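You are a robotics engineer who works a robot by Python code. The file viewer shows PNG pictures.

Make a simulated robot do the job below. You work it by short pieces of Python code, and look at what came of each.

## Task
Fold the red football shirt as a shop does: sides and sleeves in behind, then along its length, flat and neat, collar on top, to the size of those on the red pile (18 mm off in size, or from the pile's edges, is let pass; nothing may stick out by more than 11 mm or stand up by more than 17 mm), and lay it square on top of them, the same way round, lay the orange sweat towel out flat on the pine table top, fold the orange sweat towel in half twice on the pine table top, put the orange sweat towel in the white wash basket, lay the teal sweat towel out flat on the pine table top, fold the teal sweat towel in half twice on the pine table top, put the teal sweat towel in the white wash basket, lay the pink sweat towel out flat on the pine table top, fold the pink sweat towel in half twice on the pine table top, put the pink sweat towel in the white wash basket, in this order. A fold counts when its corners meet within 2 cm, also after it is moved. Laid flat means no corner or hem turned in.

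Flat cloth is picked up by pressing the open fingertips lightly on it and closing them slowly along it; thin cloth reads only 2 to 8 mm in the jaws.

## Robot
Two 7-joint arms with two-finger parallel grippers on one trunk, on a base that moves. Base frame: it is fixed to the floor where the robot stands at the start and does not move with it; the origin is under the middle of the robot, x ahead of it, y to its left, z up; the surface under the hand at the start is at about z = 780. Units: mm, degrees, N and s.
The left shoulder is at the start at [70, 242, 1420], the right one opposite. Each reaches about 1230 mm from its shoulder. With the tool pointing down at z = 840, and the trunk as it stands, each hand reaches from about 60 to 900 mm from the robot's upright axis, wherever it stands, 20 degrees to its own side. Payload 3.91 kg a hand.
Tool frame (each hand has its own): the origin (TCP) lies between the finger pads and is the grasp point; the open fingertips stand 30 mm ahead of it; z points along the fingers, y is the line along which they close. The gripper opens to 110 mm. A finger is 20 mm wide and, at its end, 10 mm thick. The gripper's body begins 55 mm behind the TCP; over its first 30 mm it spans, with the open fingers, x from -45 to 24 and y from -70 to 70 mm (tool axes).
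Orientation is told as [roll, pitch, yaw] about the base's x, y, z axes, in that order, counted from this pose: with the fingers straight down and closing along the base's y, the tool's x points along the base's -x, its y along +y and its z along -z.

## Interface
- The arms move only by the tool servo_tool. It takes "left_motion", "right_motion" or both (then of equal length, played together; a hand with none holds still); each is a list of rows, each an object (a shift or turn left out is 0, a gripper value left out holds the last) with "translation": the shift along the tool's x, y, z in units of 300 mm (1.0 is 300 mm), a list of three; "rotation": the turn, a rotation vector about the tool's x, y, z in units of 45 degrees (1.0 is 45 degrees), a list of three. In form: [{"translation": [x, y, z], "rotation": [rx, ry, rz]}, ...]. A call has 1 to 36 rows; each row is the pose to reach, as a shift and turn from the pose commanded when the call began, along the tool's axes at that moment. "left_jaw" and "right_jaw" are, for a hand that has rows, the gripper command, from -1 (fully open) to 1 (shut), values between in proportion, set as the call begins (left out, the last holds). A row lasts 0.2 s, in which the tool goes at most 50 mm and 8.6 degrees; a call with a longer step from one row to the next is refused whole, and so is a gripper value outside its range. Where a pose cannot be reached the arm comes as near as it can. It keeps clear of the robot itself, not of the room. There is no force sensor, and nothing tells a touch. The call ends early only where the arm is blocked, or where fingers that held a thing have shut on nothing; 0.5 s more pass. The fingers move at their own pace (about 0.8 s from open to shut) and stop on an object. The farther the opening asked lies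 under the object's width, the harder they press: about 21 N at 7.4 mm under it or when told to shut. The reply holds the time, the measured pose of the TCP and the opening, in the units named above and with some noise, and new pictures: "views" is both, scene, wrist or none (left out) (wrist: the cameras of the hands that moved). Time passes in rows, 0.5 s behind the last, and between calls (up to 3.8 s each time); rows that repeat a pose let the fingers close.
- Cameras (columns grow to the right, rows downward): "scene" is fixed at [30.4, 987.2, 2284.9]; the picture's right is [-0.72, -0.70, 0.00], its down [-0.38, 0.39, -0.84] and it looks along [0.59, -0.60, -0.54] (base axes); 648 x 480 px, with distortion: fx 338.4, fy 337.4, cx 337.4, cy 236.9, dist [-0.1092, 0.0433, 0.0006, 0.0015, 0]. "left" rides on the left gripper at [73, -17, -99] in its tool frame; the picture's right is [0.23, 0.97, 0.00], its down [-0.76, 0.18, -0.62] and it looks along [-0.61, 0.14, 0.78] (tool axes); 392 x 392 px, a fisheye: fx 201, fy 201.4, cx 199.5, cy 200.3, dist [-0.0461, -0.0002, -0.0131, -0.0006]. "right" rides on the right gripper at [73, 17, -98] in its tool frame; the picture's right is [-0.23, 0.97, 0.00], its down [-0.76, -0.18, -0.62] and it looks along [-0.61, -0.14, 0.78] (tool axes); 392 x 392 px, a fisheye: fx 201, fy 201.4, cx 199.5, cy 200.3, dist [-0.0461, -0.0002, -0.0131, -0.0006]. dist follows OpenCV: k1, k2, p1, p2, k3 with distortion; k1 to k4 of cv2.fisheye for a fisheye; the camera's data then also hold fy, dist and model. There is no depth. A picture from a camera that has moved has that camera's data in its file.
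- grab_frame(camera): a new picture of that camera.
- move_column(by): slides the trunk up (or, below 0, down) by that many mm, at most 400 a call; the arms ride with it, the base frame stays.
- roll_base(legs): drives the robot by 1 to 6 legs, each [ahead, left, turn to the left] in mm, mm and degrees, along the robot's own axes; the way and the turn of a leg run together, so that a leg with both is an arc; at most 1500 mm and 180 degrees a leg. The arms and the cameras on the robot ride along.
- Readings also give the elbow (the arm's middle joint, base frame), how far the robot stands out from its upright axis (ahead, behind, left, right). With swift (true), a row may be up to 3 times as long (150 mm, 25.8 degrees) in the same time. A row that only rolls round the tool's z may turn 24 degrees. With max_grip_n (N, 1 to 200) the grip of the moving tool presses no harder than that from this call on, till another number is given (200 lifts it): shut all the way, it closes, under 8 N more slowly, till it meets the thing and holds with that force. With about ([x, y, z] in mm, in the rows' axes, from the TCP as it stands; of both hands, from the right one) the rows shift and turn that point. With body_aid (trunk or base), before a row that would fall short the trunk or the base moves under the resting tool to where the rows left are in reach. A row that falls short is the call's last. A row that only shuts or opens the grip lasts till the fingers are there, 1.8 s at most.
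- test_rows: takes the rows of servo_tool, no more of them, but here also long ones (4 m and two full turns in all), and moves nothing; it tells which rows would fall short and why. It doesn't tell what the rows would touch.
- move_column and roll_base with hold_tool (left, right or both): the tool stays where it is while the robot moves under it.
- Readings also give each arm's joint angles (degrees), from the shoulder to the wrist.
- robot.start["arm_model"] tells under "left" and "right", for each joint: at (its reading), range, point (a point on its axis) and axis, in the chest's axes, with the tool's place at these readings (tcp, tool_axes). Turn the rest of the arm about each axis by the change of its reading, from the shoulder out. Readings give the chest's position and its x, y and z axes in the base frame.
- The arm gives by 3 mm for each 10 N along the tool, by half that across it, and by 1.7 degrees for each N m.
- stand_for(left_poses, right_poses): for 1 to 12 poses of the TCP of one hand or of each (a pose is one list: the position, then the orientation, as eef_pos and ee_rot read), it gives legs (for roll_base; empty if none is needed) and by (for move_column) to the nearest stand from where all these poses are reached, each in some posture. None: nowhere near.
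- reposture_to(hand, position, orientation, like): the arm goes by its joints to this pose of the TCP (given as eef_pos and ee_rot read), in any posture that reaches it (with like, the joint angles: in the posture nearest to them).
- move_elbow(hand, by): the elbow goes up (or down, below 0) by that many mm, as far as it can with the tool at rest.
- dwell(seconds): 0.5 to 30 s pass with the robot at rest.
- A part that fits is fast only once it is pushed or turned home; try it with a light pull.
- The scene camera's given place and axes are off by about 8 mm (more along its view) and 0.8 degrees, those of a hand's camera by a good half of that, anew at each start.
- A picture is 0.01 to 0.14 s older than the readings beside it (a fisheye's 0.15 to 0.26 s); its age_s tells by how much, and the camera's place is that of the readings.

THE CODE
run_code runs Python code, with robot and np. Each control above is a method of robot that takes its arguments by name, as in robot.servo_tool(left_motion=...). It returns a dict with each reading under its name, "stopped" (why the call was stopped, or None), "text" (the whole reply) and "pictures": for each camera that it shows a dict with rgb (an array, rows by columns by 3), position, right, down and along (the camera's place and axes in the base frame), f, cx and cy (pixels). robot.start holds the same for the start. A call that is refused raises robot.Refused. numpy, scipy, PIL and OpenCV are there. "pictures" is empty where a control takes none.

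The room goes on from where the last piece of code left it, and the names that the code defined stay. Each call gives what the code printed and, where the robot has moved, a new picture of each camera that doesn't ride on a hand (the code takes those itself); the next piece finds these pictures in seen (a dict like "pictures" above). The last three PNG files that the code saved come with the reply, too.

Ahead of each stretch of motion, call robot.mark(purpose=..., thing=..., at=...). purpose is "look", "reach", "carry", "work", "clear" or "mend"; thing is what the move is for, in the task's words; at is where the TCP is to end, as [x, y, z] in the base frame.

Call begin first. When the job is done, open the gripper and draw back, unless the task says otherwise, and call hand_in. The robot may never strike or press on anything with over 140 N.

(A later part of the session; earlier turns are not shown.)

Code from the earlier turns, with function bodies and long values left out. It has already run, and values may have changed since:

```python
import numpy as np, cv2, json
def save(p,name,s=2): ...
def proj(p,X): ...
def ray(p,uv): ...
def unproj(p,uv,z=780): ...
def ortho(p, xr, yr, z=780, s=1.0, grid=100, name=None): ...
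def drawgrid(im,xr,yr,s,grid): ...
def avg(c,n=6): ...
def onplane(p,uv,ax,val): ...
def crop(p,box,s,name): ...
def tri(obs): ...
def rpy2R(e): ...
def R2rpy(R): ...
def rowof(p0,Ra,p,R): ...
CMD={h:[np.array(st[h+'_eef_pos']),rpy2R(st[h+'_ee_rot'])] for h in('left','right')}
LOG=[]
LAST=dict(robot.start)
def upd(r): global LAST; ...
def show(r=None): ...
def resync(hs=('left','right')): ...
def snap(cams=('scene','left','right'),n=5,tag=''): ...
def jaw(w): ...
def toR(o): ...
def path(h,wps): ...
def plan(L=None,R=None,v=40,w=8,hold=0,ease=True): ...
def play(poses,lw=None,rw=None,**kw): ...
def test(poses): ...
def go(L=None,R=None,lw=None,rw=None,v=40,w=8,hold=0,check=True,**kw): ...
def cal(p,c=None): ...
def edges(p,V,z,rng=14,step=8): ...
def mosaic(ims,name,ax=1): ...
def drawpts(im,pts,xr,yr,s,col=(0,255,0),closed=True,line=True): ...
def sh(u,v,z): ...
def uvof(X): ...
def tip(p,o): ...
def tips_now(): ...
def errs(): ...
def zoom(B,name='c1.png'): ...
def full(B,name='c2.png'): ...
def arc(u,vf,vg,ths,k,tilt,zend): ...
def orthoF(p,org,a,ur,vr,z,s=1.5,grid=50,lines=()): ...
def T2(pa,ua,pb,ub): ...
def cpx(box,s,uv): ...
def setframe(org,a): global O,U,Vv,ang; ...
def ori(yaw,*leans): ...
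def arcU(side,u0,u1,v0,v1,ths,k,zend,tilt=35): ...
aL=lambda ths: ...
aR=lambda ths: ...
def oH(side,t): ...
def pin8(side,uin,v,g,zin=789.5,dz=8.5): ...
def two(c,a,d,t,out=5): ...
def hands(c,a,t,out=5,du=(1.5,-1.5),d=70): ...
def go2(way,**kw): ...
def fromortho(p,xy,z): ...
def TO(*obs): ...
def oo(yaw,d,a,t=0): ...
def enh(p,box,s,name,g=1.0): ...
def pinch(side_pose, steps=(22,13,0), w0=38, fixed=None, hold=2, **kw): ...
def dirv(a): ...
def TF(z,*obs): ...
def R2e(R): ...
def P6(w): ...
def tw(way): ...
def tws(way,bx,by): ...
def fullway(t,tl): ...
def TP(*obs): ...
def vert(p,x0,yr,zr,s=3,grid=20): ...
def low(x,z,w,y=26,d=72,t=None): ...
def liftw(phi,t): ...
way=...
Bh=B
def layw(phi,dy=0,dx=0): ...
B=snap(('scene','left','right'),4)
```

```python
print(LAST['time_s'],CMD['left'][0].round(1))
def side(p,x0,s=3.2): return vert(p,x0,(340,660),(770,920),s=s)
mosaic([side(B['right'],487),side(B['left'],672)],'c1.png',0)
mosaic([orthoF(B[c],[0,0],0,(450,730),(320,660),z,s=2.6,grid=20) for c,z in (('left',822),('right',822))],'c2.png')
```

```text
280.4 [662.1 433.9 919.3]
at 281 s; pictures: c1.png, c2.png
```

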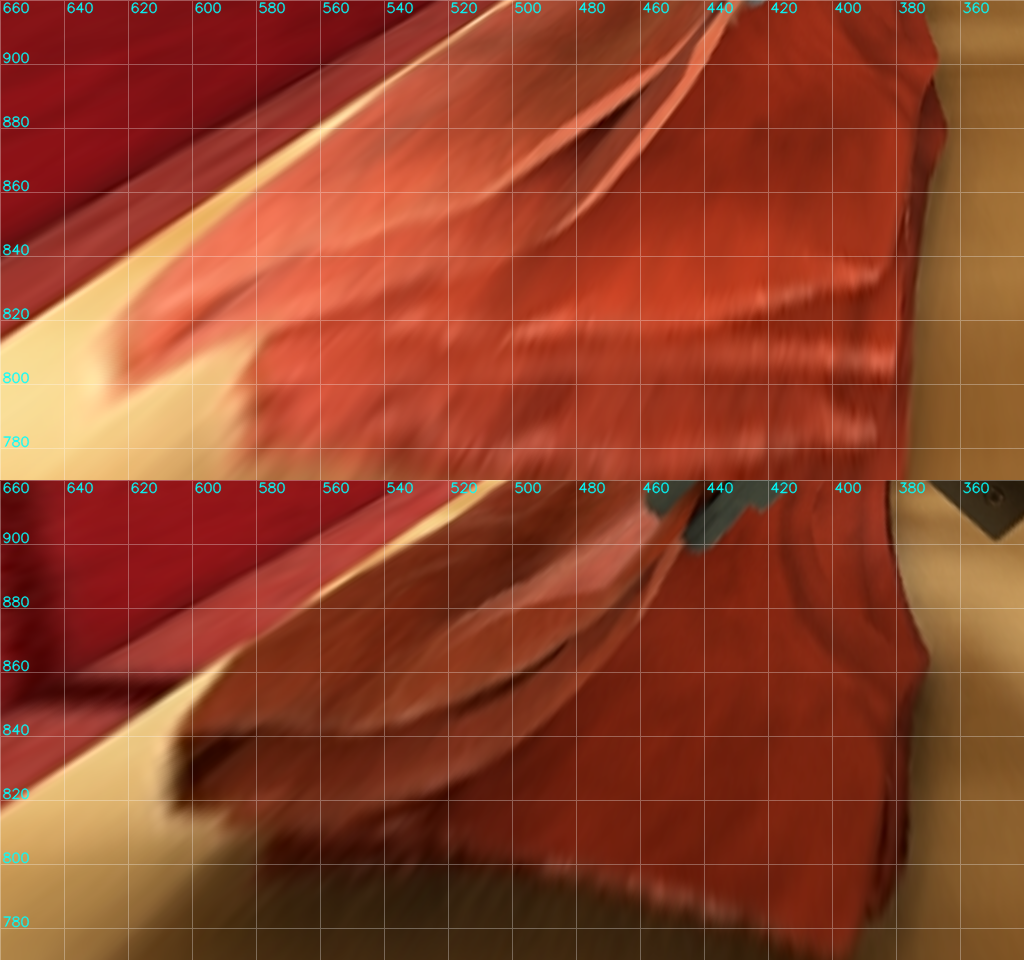

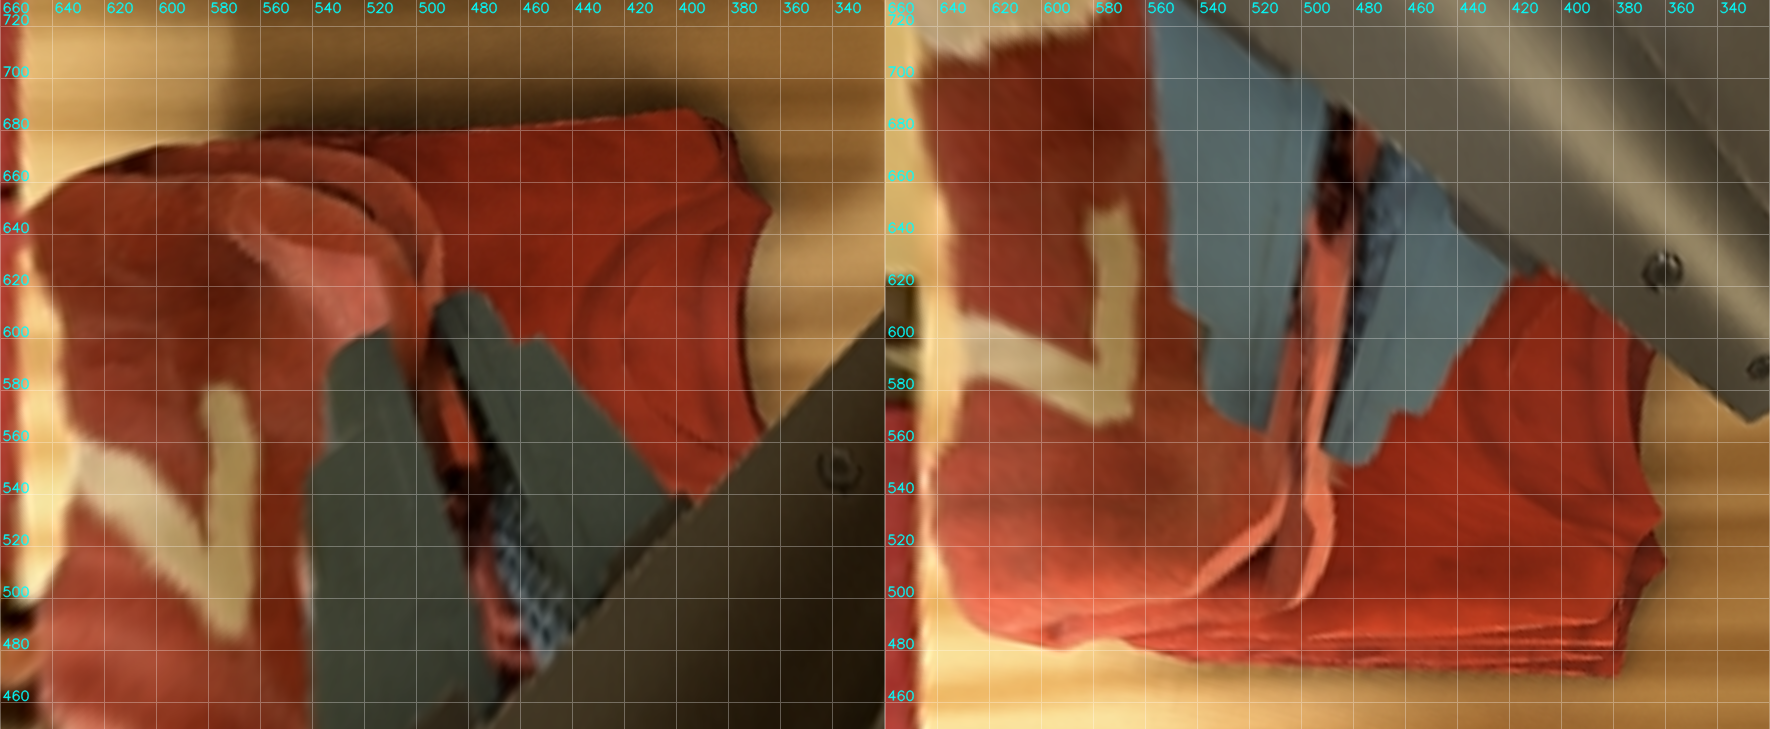

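```python
assert abs(CMD['left'][0][2]-919.3)<1
go2([layw(72),layw(82),layw(89)],v=16,w=5)
show()
B=snap(('scene','left','right'),4); full(B)
mosaic([side(B['right'],487),side(B['left'],682)],'c1.png',0)
```

```text
left [663.6, 392.6, 843.2] [-58.6, -2.4, -173.6] w 7.0 cmd [663.5 391.1 842.4] [ -58.8   -2.6 -173.5] elb [491.0, 591.0, 1245.0] q [80.8, 15.9, -122.6, 80.2, 72.8, -111.2, -104.8]
right [513.7, 387.1, 843.6] [58.7, -2.7, -2.2] w 8.1 cmd [514.4 385.4 842.4] [58.8 -2.6 -2.1] elb [295.0, -234.0, 972.0] q [39.0, 27.8, -73.4, 104.2, 69.3, -35.1, 57.3]
t 285.1 stopped None base [-93.9, 228.3, 0.2] chest [-82.9, 227.6, 1349.1]
at 285 s; pictures: scene, c2.png, c1.png
```

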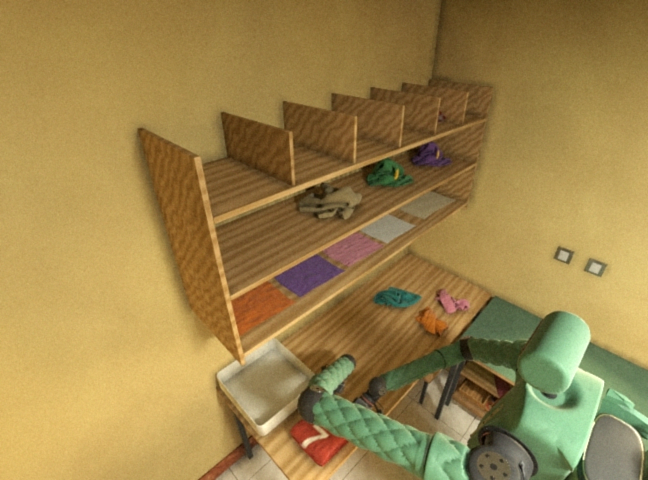

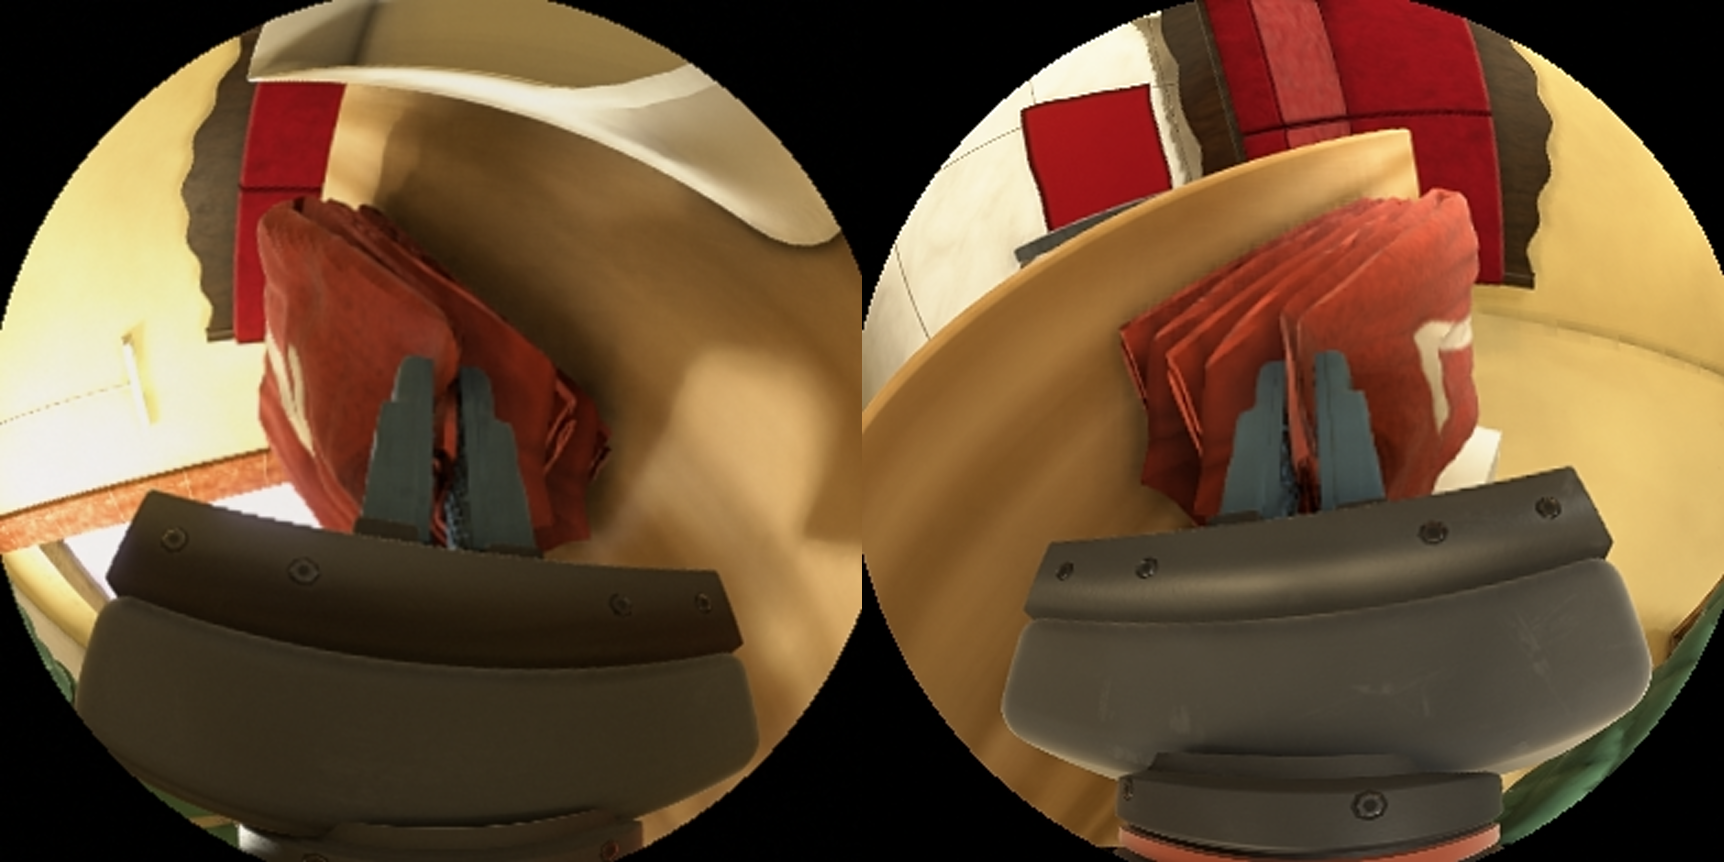

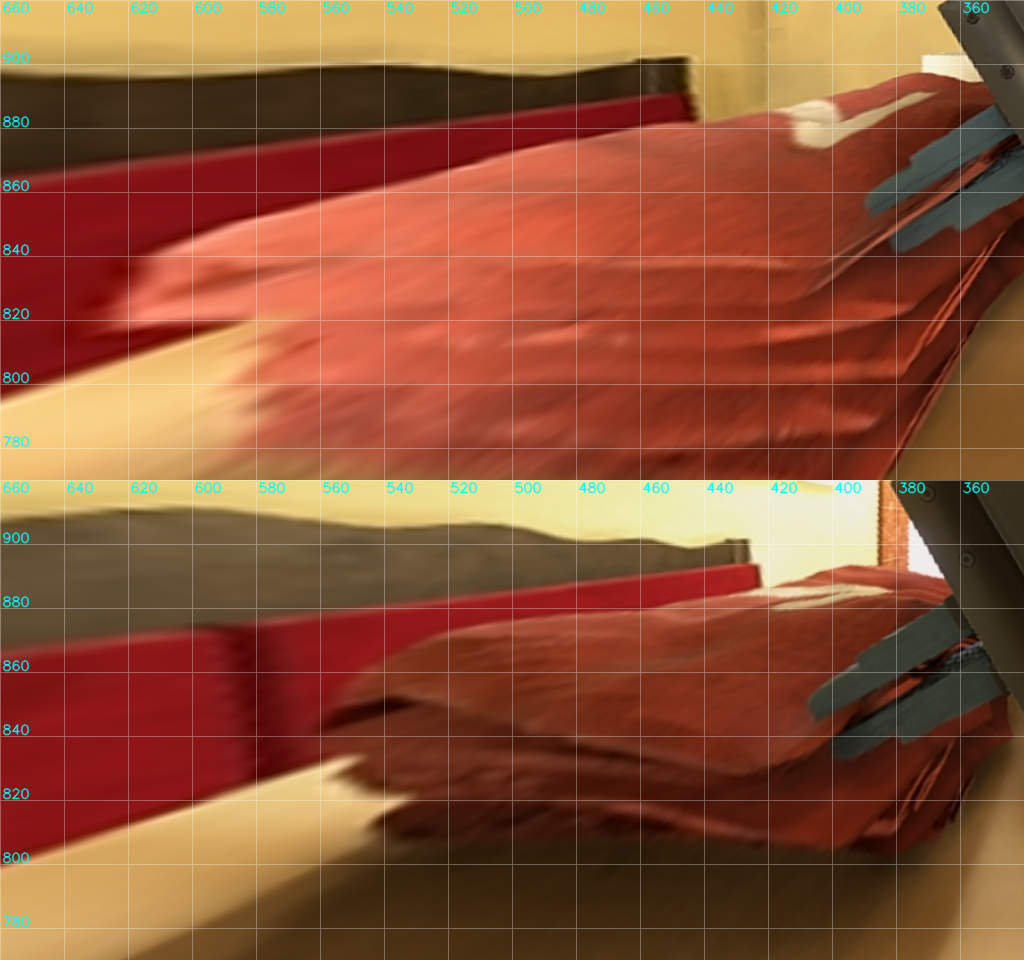

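```python
S1=snap(('scene',),8)['scene']
old=[p for p in LOG if p['cam']=='scene'][-8:]
S0=[p for p in LOG if p['cam']=='scene'][-7]
def cr(p,box,s): return cv2.resize(p['rgb'][box[1]:box[3],box[0]:box[2]],None,fx=s,fy=s,interpolation=cv2.INTER_CUBIC)
def drawbox(im,p,box,s,pts,col=(0,255,0)):
    uv=(proj(cal(p),np.array(pts,float))-box[:2]+.5)*s
    cv2.polylines(im,[uv.round().astype(np.int32)],True,col,1,cv2.LINE_AA); return im
box=np.array((280,390,370,475))
outl=lambda z:[(686,392,z),(672,602,z),(484,602,z),(488,385,z),(540,361,z),(644,362,z)]
ims=[]
for p,zs in ((S0,(780,810)),(S1,(780,810,838))):
    im=cr(p,box,9).copy()
    for z in zs: drawbox(im,p,box,9,outl(z))
    ims.append(im)
mosaic(ims,'c1.png'); mosaic([cr(S0,box,9),cr(S1,box,9)],'c2.png')
```

```text
at 289 s; pictures: c1.png, c2.png
```

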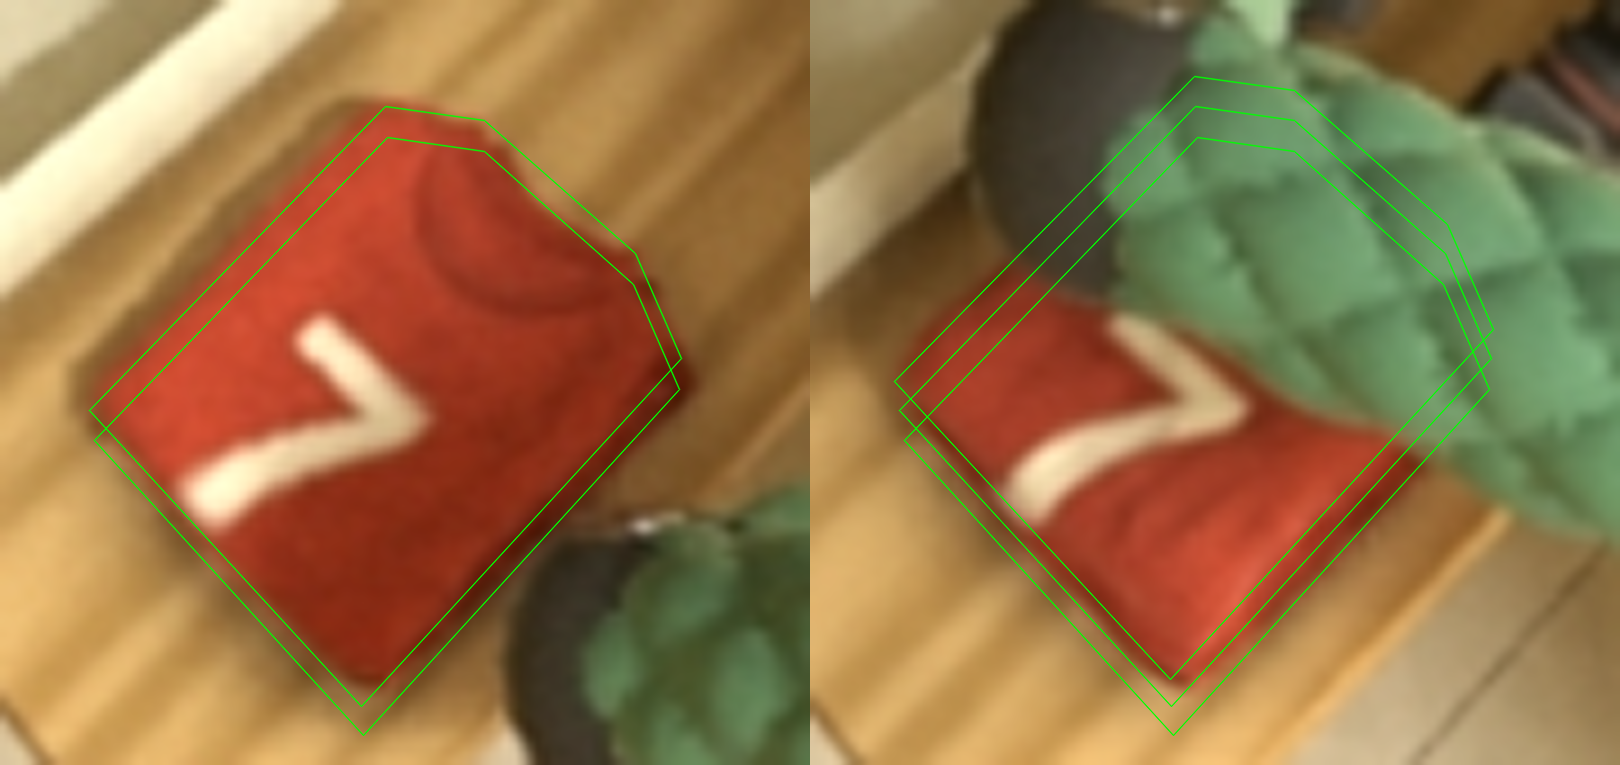

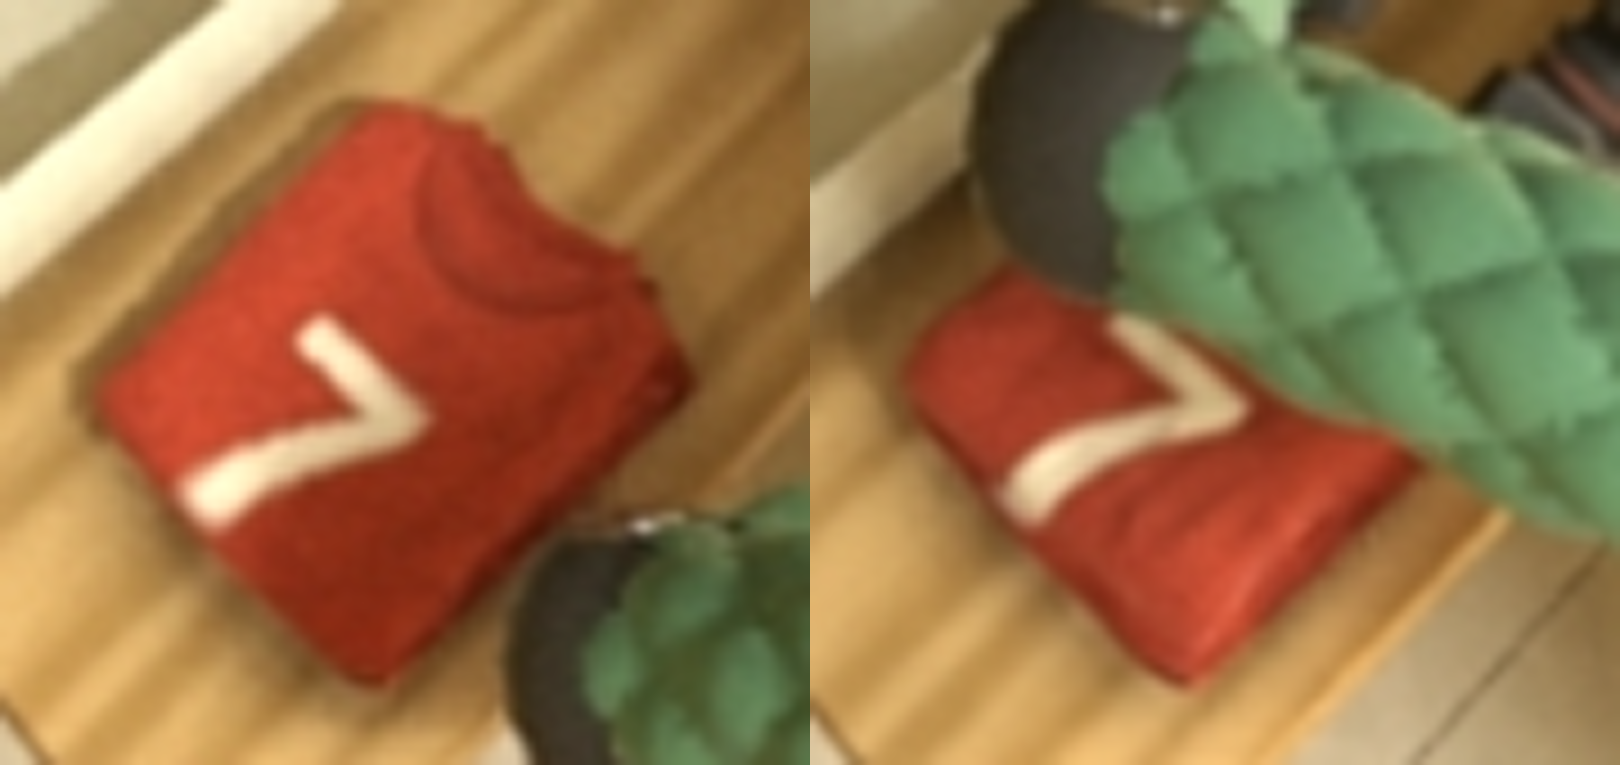

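```python
TL=-58.7
go2([two([589,407.5,827],-88.8,72,TL)],v=8)
robot.mark(purpose='clear',thing='red football shirt, on the pile',at=[589,310,890])
# lower pad stays put while the jaws open: centre moves along the closing line (up and toward +y)
cd=np.array([0,np.cos(np.radians(58.7)),np.sin(np.radians(58.7))])
c=np.array([589,407.5,827.])
go2([two(c+cd*11,-88.8,72,TL)],lw=30,rw=30,v=6,hold=2,check=False)
c=c+cd*11
go2([two(c+[0,-25,5],-88.8,73,TL),two(c+[0,-55,10],-88.8,74,TL),two(c+[0,-75,25],-88.8,75,TL+3)],v=12)
go2([two([585,335,930],-88.8,78,-35),two([580,400,985],-88.8,80,-8)],v=35,w=7)
show()
B=snap(('scene','left','right'),5); full(B)
mosaic([orthoF(B[c],[0,0],0,(450,730),(320,660),z,s=2.6,grid=20,lines=([p[:2] for p in outl(0)],)) for c,z in (('left',830),('right',830))],'c1.png')
```

```text
left [663.0, 398.9, 1015.6] [-8.0, -4.9, -178.2] w 30.0 cmd [ 662.7  397.6 1014.6] [  -8.    -5.  -178.1] elb [413.0, 785.0, 1334.0] q [89.1, 39.0, -103.8, 101.7, 86.7, -85.2, -115.7]
right [496.5, 396.8, 1016.3] [8.1, -5.0, 0.6] w 30.2 cmd [ 497.5  394.1 1014.6] [ 8.  -5.   0.5] elb [460.0, -127.0, 1136.0] q [65.6, 16.1, -81.3, 112.7, 62.8, -92.1, 91.5]
t 299.8 stopped None base [-93.9, 228.3, 0.2] chest [-82.2, 229.5, 1349.2]
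at 300 s; pictures: scene, c2.png, c1.png
```

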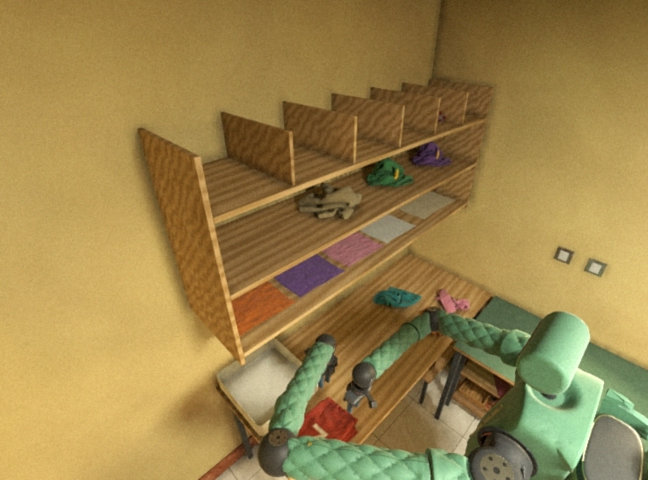

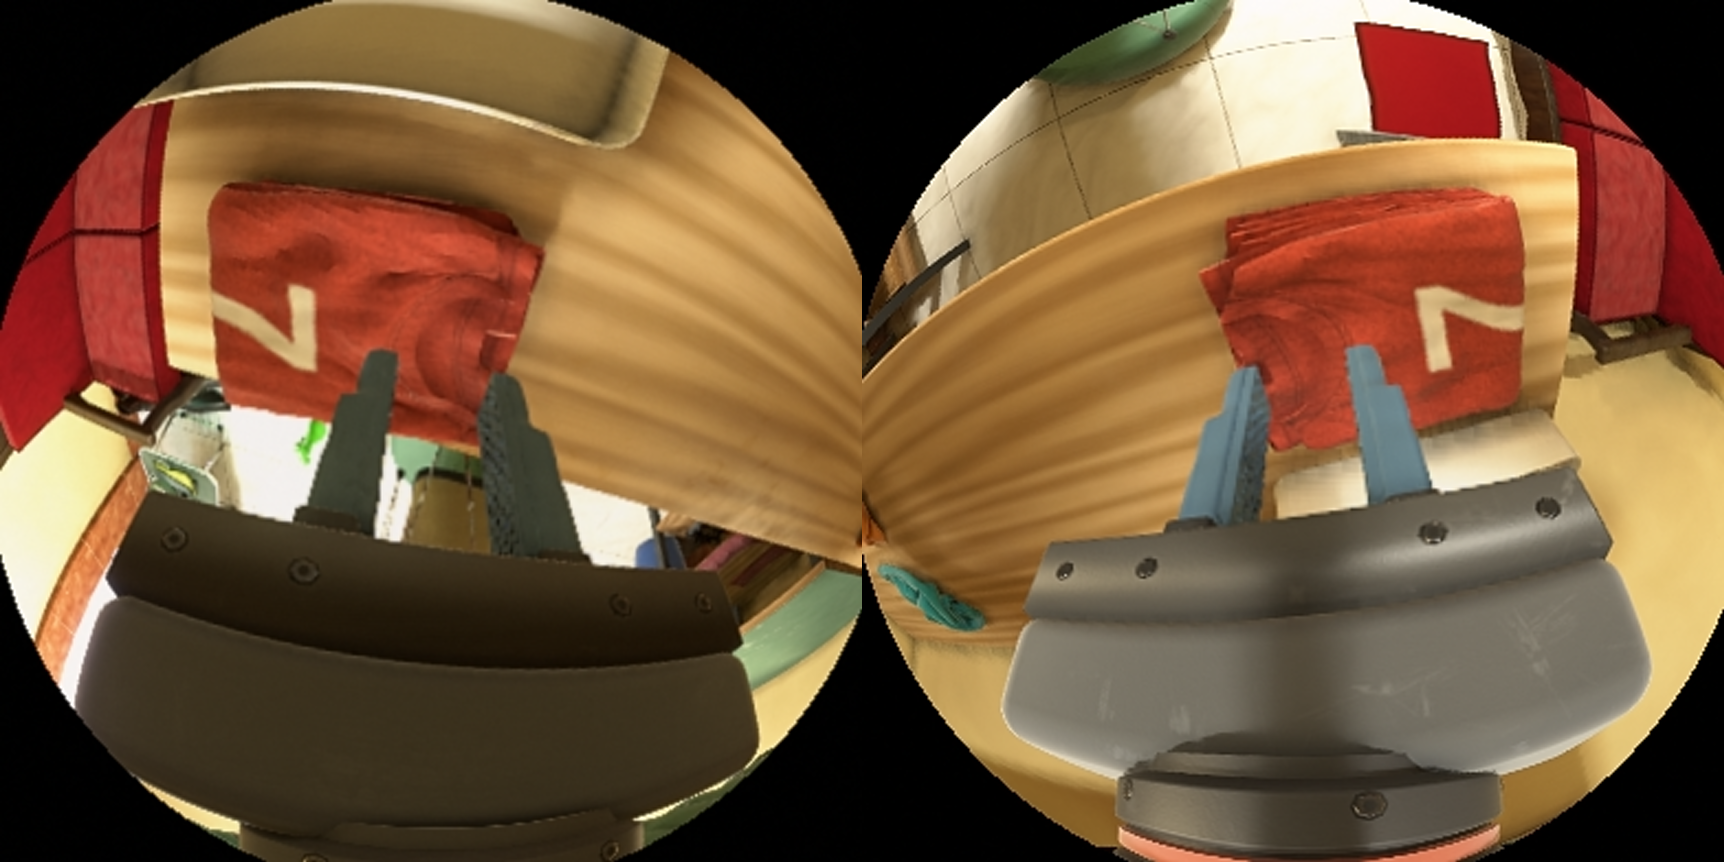

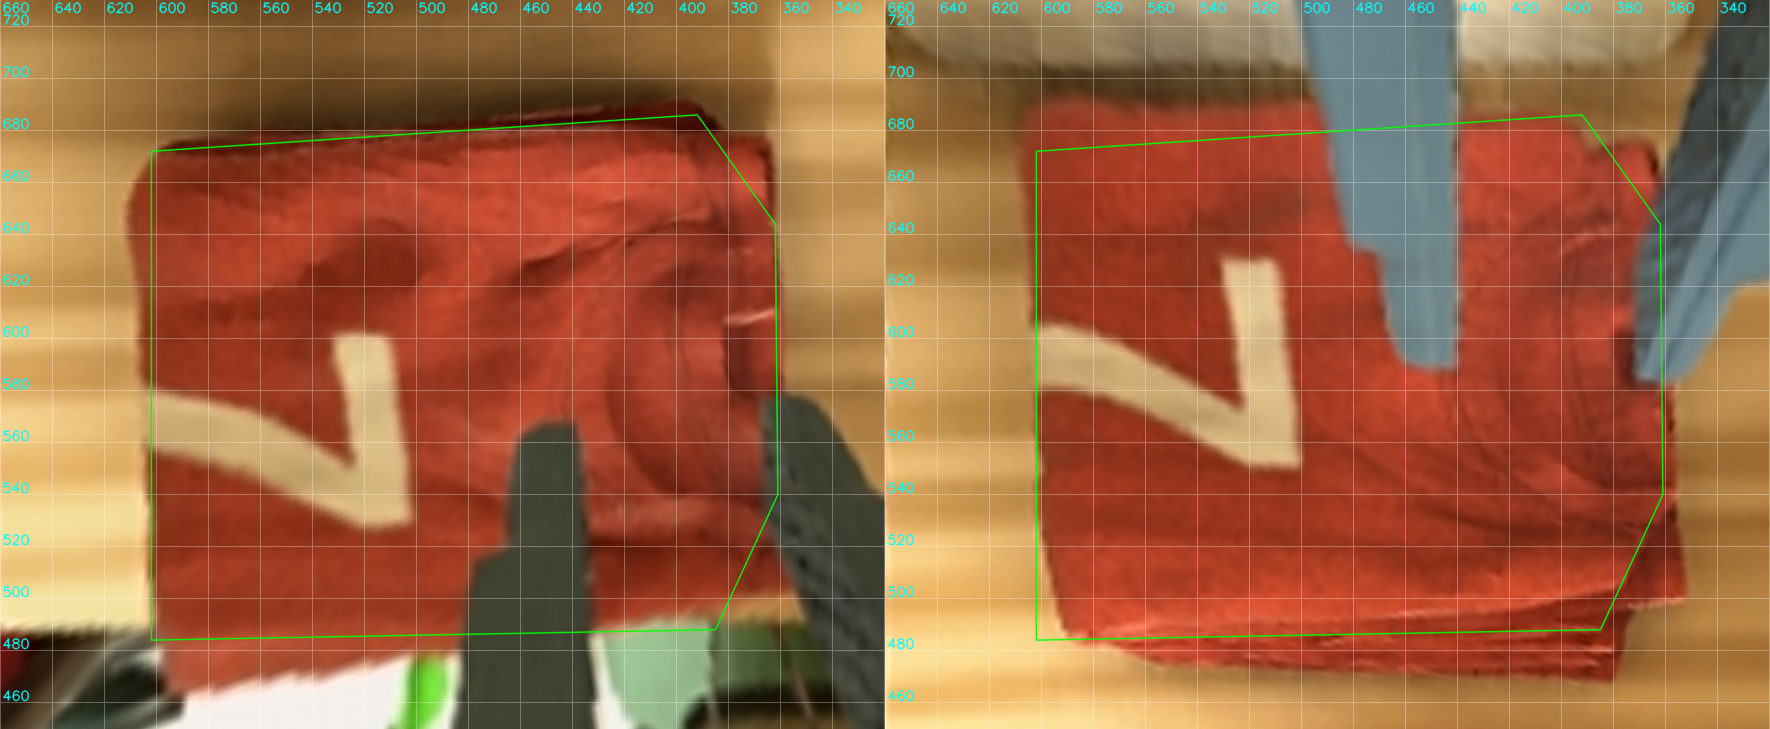

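```python
from scipy import ndimage as ndi
def fingermask(p):
    im=p['rgb'].astype(int); r,g,b=im[...,0],im[...,1],im[...,2]
    m=(r<g+18)&(r<150)
    m[:140]=False
    return ndi.binary_dilation(m,iterations=2)
def sweep(ps,xr,yr,zs,res=2.0,win=9,ch=None):
    xs=np.arange(xr[1],xr[0],-res); ys=np.arange(yr[1],yr[0],-res); Y,X=np.meshgrid(ys,xs)
    G=[]
    for p in ps:
        g=p['rgb'].astype(np.float32).sum(2) if ch is None else p['rgb'][...,ch].astype(np.float32)
        g=np.log(g+10); G.append((cal(p),g,(~fingermask(p)).astype(np.float32)))
    S=[]
    for z in zs:
        P=np.stack([X,Y,np.full_like(X,z)],-1); W=[];M=[]
        for q,g,m in G:
            uv=proj(q,P).astype(np.float32)
            w=cv2.remap(g,uv[...,0],uv[...,1],cv2.INTER_CUBIC); mm=cv2.remap(m,uv[...,0],uv[...,1],cv2.INTER_LINEAR)
            w=w-cv2.GaussianBlur(w,(0,0),3); W.append(w); M.append(mm>.99)
        num=0;den=0
        for i in range(len(ps)):
            for j in range(i+1,len(ps)):
                m=(M[i]&M[j]).astype(np.float32); f=lambda a:cv2.GaussianBlur(a*m,(0,0),win/2.5)
                c=f(W[i]*W[j])/np.sqrt(f(W[i]**2)*f(W[j]**2)+1e-10); wt=f(np.ones_like(m)); num=num+c*wt; den=den+wt
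        S.append(num/(den+.15))
    S=np.array(S); k=S.argmax(0)
    return np.array(zs)[k],S.max(0),S
def showH(H,C,xr,yr,res,lo,hi,thr=.45,s=2.6):
    im=cv2.applyColorMap(np.clip((H-lo)/(hi-lo)*255,0,255).astype(np.uint8),cv2.COLORMAP_TURBO)[...,::-1].copy(); im[C<thr]=0
    im=cv2.resize(im,None,fx=res*s,fy=res*s,interpolation=cv2.INTER_NEAREST); return drawgrid(im,xr,yr,s,20)
xr,yr=(450,730),(320,660)
zs=np.arange(778,880,1.5)
H,C,_=sweep([B['left'],B['right']],xr,yr,zs,win=14)
H0,C0,_=sweep([Bh['left'],Bh['right']],xr,yr,zs,win=14)
mosaic([showH(H,C,xr,yr,2,780,870),showH(H0,C0,xr,yr,2,780,870)],'c1.png')
def table(H,C,xr,yr,res,xs,ys,thr=.45):
    print('   y ',' '.join('%4d'%y for y in ys))
    for x in xs:
        i=int((xr[1]-x)/res); row=[]
        for y in ys:
            j=int((yr[1]-y)/res); h=H[i-2:i+3,j-2:j+3][C[i-2:i+3,j-2:j+3]>thr]
            row.append('%4d'%np.median(h) if len(h)>5 else '   .')
        print(x,' ',' '.join(row))
table(H,C,xr,yr,2,range(670,480,-15),range(595,355,-15))
table(H0,C0,xr,yr,2,range(670,480,-30),range(595,355,-15))
```

```text
y   595  580  565  550  535  520  505  490  475  460  445  430  415  400  385  370
670      .    .    .    .  839  838  839    .    .    .    .    .    .    .    .  830
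655      .    .    .    .    .    .    .    .    .    .    .    .    .    .    .  830
640    856  859    .    .    .    .  851    .    .    .    .    .    .    .    .    .
625    869  868  866  850  850  853  853  853    .    .    .    .    .    .    .    .
610    865  850  850  850  851  853  853  853  853    .    .    .    .  832  830  830
595    850  850  850  848  848  853  853  853  848    .    .    .  833  833  830  830
580    850  850  850  848  847  848  850  854  850    .    .    .  839  833  833  833
565    850  850  850  850  848  848  848  848  860    .    .    .  839    .    .    .
550    850  850  851  850  850  848  848  847  844    .    .    .    .    .    .    .
535    848  869  854  851  850  848  848  847  847    .    .  835    .    .    .    .
520    848  854  856  856    .  850  848  848    .    .    .  835  835    .    .    .
505    851  854    .  835  853    .  850    .    .    .    .    .    .    .    .    .
490      .    .    .    .    .    .    .    .    .    .    .    .    .    .    .    .
   y   595  580  565  550  535  520  505  490  475  460  445  430  415  400  385  370
670      .    .    .    .    .    .    .    .    .    .    .    .    .    .  863  863
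640      .    .    .    .    .  814  814  814  815  815  814  809  809  809  868  866
610      .    .    .    .    .  814  814  814  812  812  809  806  806  805  871  869
580      .    .    .    .  814  812  814  814  817  817  818  817    .    .    .    .
550      .    .    .    .    .  814  814  814  814  815  815  814  812  812  863  863
520      .    .    .    .    .    .  814  814  815  814  814  814  812    .    .  865
490      .    .    .    .    .    .    .    .  820  818    .    .    .    .    .    .
at 300 s; pictures: c1.png
```

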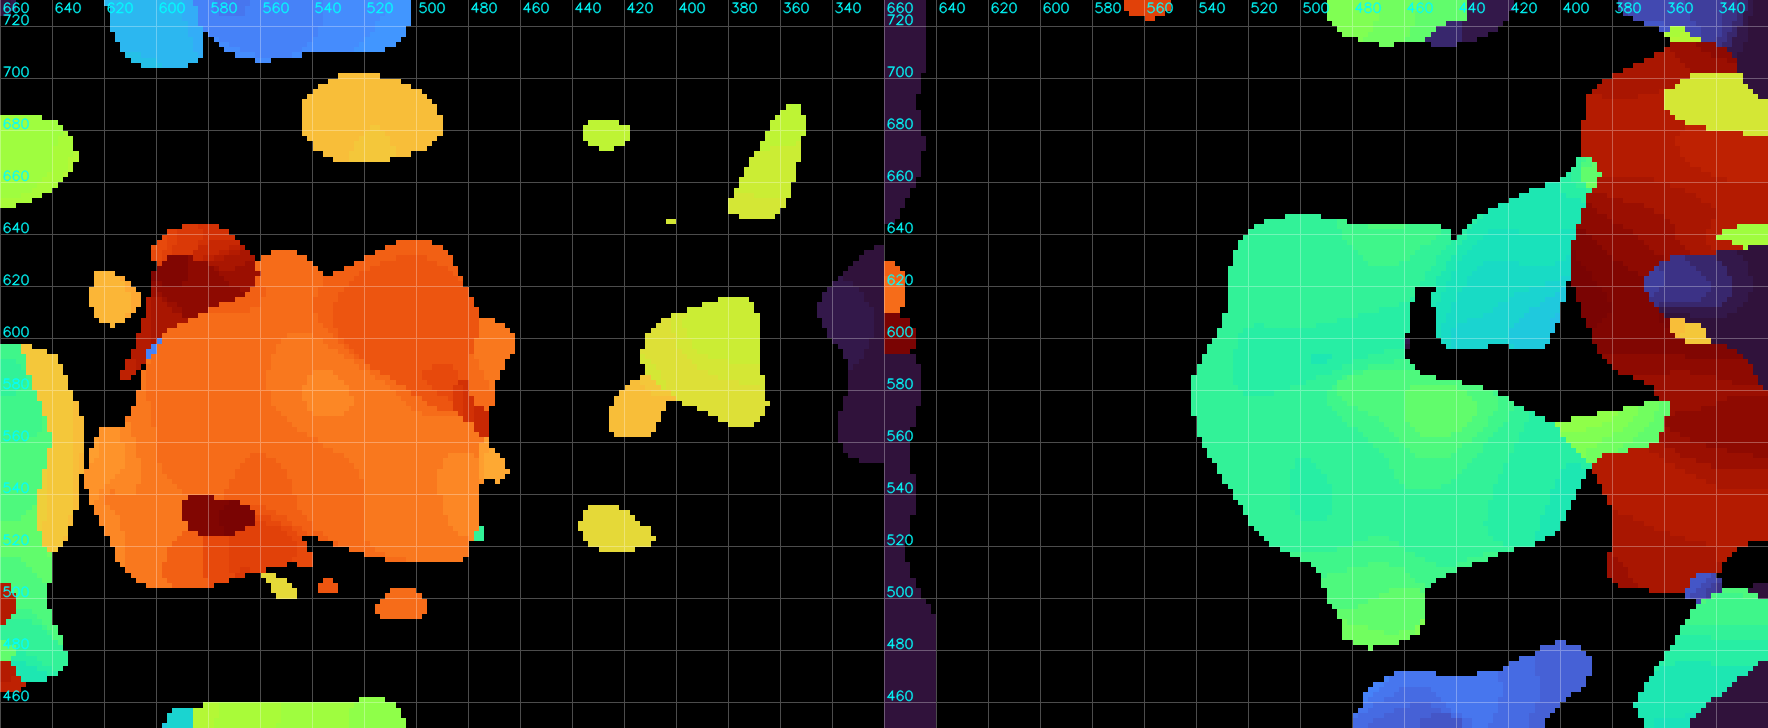

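```python
Bv=B
robot.mark(purpose='work',thing='red football shirt, pat flat',at=[580,560,850])
def pat(y,z,xl=657,xr=500): return [tip([xl,y,z],ori(-178.5,(1.5,5))),tip([xr,y,z],ori(1.5,(181.5,5)))]
go2([pat(500,930),pat(558,885)],lw=32,rw=32,v=35)
Ba=snap(('left','right'),4)
for z in (835,824,817):
    go2([pat(558,z)],v=14,check=False); print(z,[round(LAST[h+'_eef_pos'][2]-CMD[h][0][2],1) for h in('left','right')])
Bb=snap(('left','right'),3); full(Bb)
```

```text
835 [np.float64(0.6), np.float64(1.0)]
824 [np.float64(1.0), np.float64(1.3)]
817 [np.float64(1.3), np.float64(1.3)]
at 307 s; pictures: scene, c2.png
```

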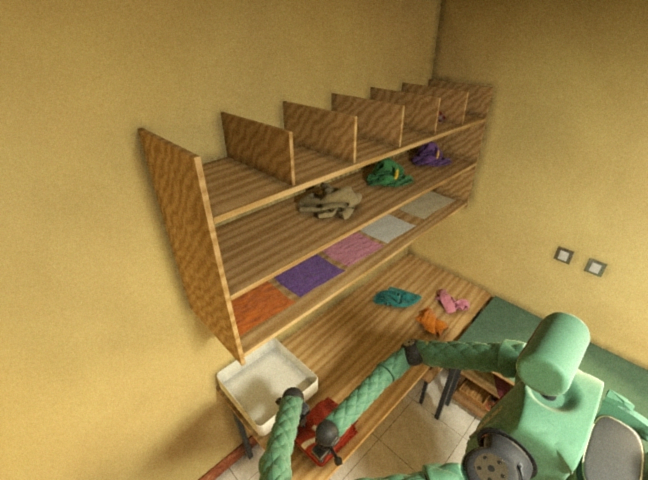

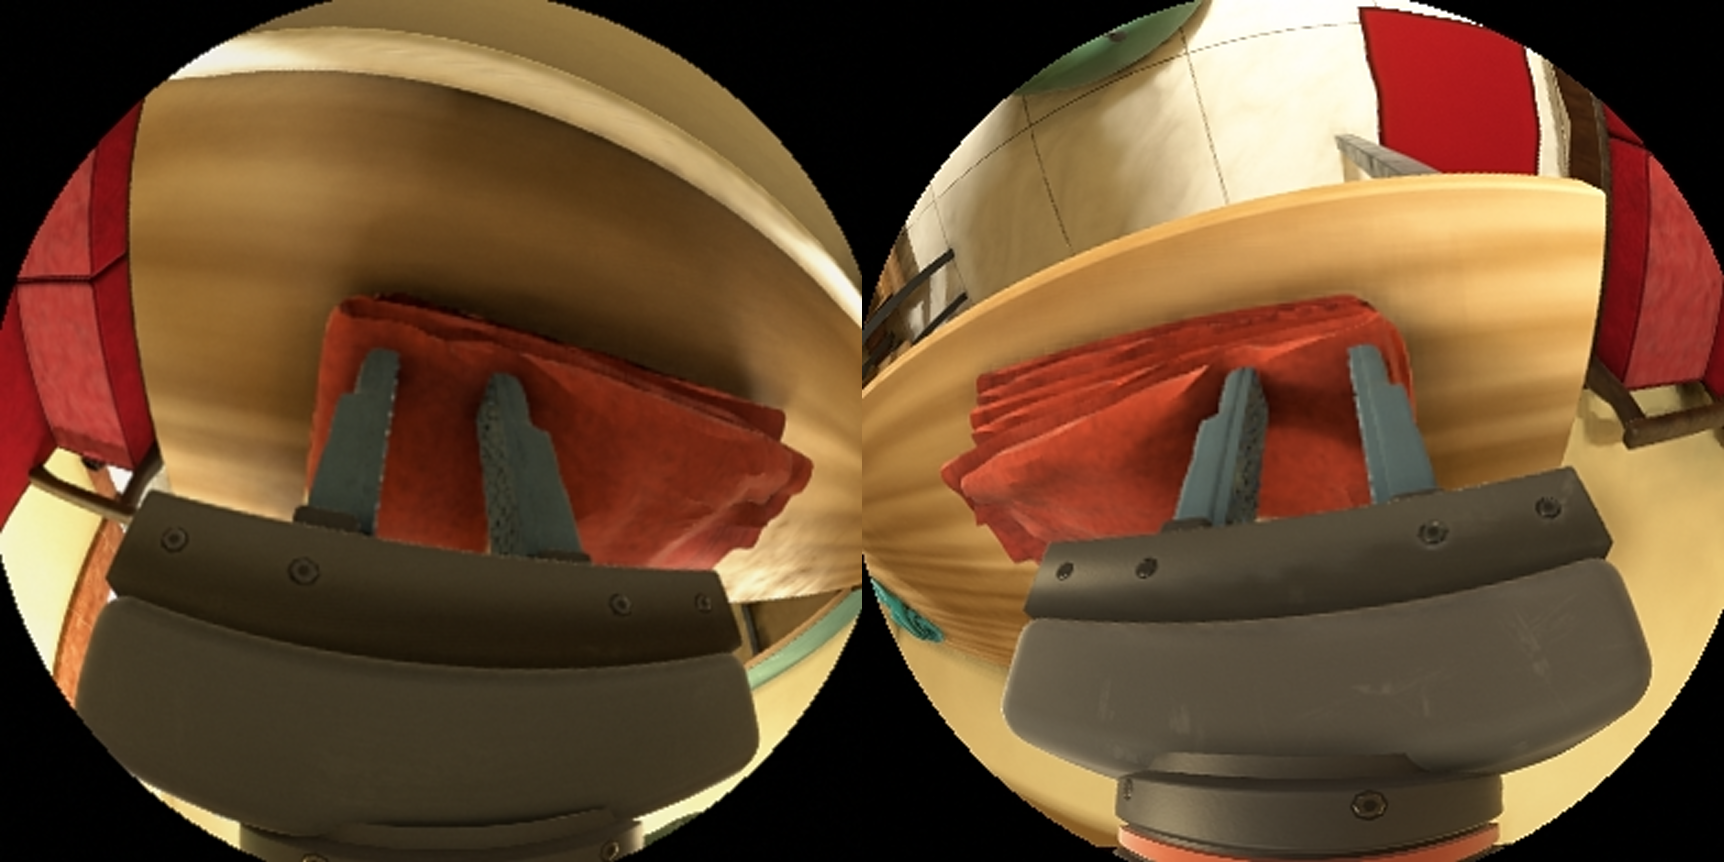

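```python
go2([pat(558,807)],v=8,hold=1,check=False); print([round(LAST[h+'_eef_pos'][2]-CMD[h][0][2],1) for h in('left','right')])
go2([pat(558,885)],v=25,check=False)
Bc=snap(('left','right'),4)
a=np.concatenate([enh(Ba[h],(80,70,392,260),3,None,.6) for h in('left','right')],1)
b=np.concatenate([enh(Bc[h],(80,70,392,260),3,None,.6) for h in('left','right')],1)
mosaic([a,b],'c1.png',0)
```

```text
[np.float64(2.0), np.float64(2.1)]
at 310 s; pictures: scene, c1.png
```

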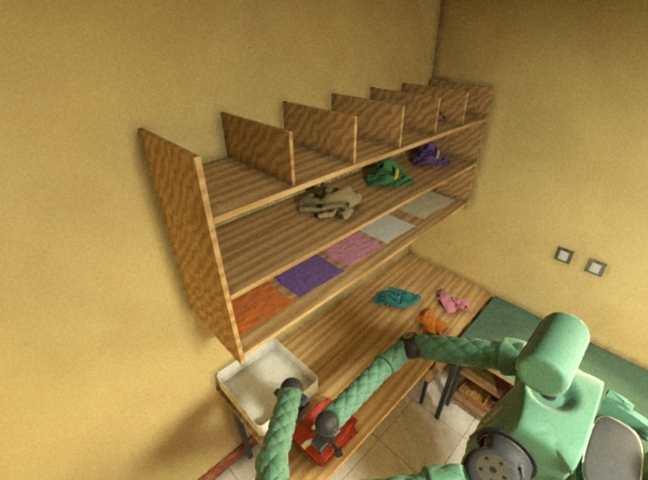

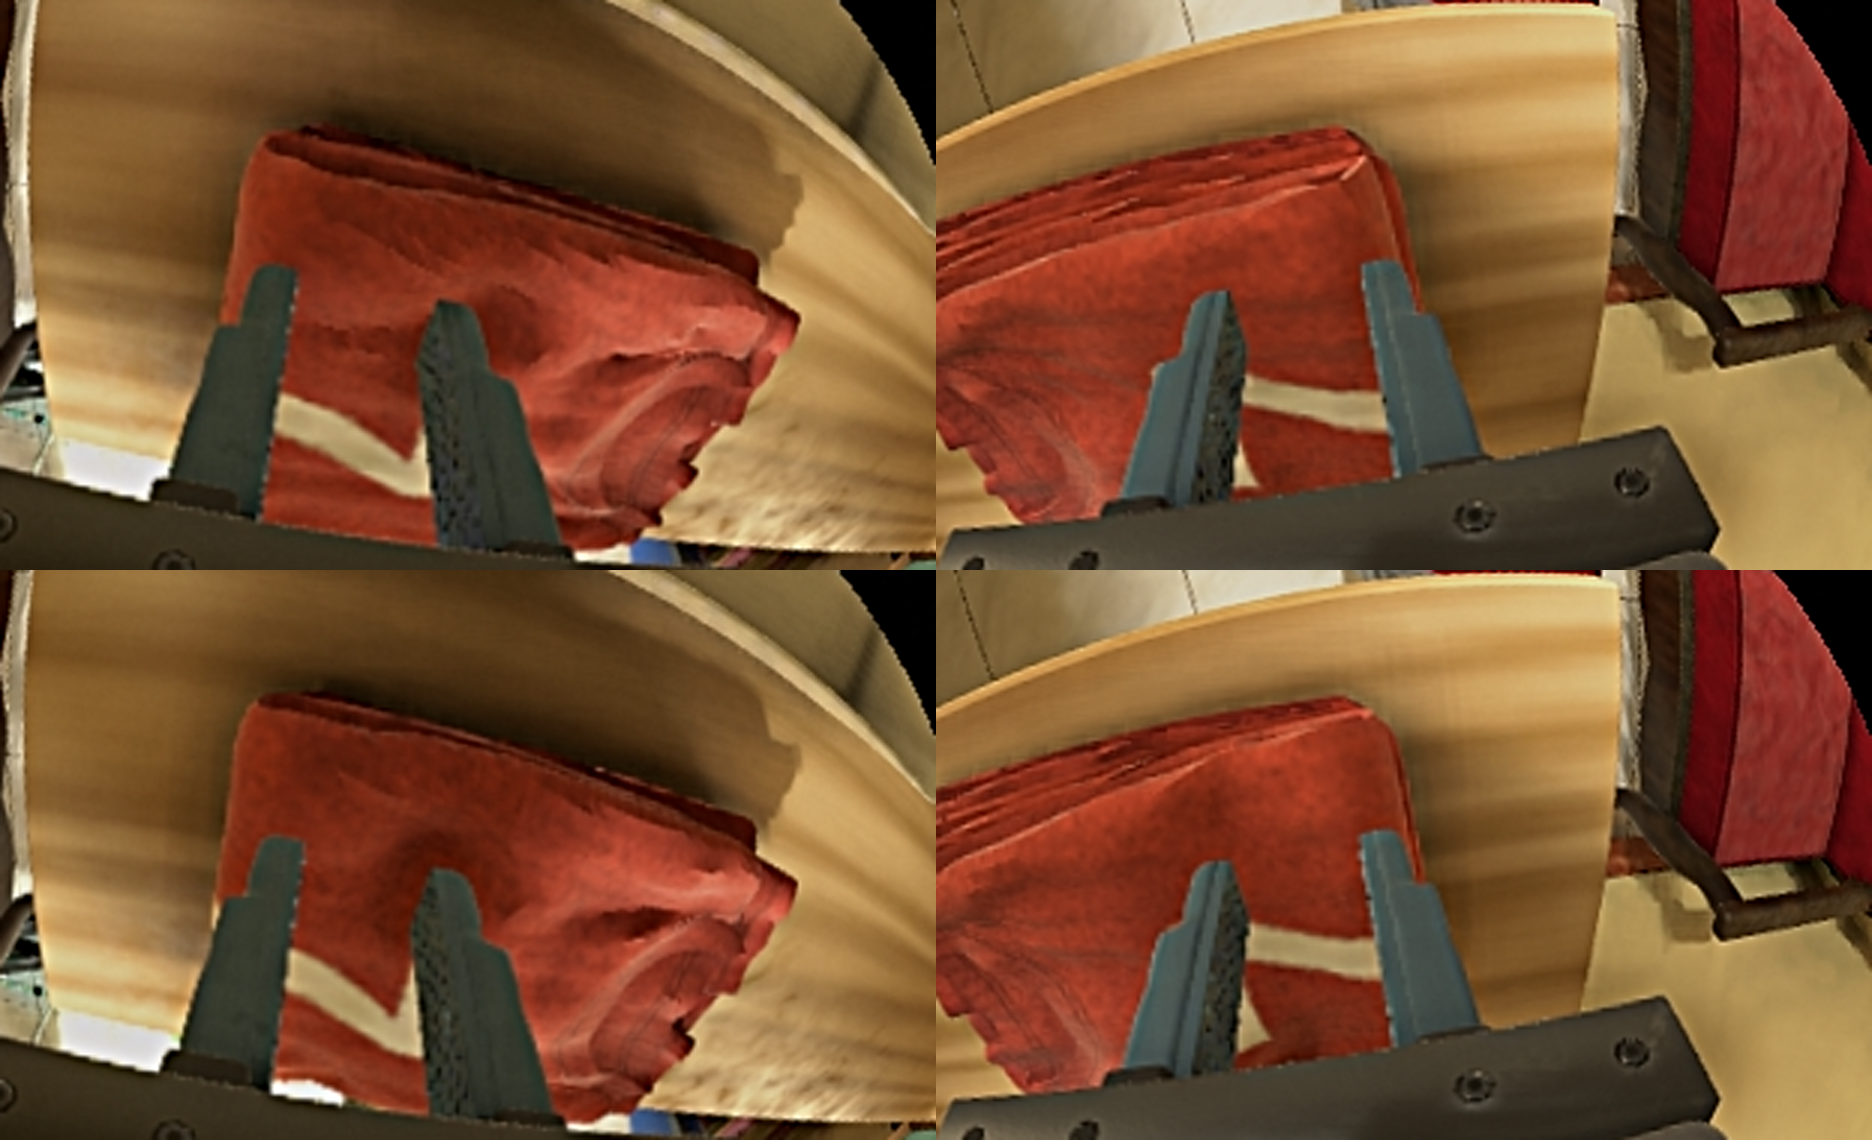

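```python
def pat(y,z,xl=657,xr=500,o=5): return [tip([xl,y,z],ori(-178.5,(1.5,o))),tip([xr,y,z],ori(1.5,(181.5,o)))]
def dopat(y,z,xl,xr,o,zup):
    go2([pat(y,zup,xl,xr,o),pat(y,zup-22,xl,xr,o),pat(y,z,xl,xr,o)],v=20,hold=1)
    print(y,z,[round(LAST[h+'_eef_pos'][2]-CMD[h][0][2],1) for h in('left','right')])
    ps=[pat(y,zup-8,xl,xr,o)]
    return ps
def patseq(seq,zup=866):
    pre=[]
    for (y,z,xl,xr,o) in seq:
        go2(pre+[pat(y,zup,xl,xr,o),pat(y,zup-20,xl,xr,o),pat(y,z,xl,xr,o)],v=22,hold=1)
        print(y,z,[float(round(LAST[h+'_eef_pos'][2]-CMD[h][0][2],1)) for h in('left','right')])
        pre=[pat(y,zup-20,xl,xr,o),pat(y,zup,xl,xr,o)]
    return pre
pre=patseq([(567,806,620,538,9),(482,813,622,540,9),(474,807,663,503,5),(412,805,666,510,5)])
go2(pre+[two([580,410,985],-88.8,80,-8)],v=35)
B=snap(('scene','left','right'),5); full(B)
mosaic([orthoF(B[c],[0,0],0,(450,730),(320,660),z,s=2.6,grid=20,lines=([p[:2] for p in outl(0)],)) for c,z in (('left',830),('right',830))],'c1.png')
H,C,_=sweep([B['left'],B['right']],xr,yr,zs,win=14)
table(H,C,xr,yr,2,range(670,480,-15),range(595,355,-15))
```

```text
567 806 [2.7, 2.9]
482 813 [0.8, 1.9]
474 807 [2.9, 2.1]
412 805 [2.5, 3.0]
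   y   595  580  565  550  535  520  505  490  475  460  445  430  415  400  385  370
670      .    .  850    .    .    .    .    .    .    .    .    .    .    .    .    .
655      .    .    .    .    .    .    .    .    .    .    .    .    .    .    .    .
640    844  854    .    .    .  836  838    .    .    .    .    .    .    .    .    .
625    841  854  830    .  836  838  838  838    .    .    .    .    .    .    .    .
610    833  832  830    .  838  838  838  839    .    .    .    .    .    .    .    .
595    832  832  830  830  838  839  839  847  853    .    .    .    .    .    .    .
580    833  832  830  830  832  835  844  851  862    .    .  835  835  832  832    .
565    833  833  835  832  833  833  835  848  851    .    .  835  835    .    .    .
550    835  835  835  835  835  835  833  833    .    .    .    .  835    .  827    .
535    847  836  835  835  835  835  833  833    .    .    .    .    .    .  827    .
520    842  838  836  835  835  835  833  833    .    .    .    .    .    .    .    .
505    838  836    .  835  833  833  833    .    .    .    .    .    .    .    .    .
490      .    .    .    .    .    .    .    .    .    .    .    .    .    .    .    .
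at 321 s; pictures: scene, c2.png, c1.png
```

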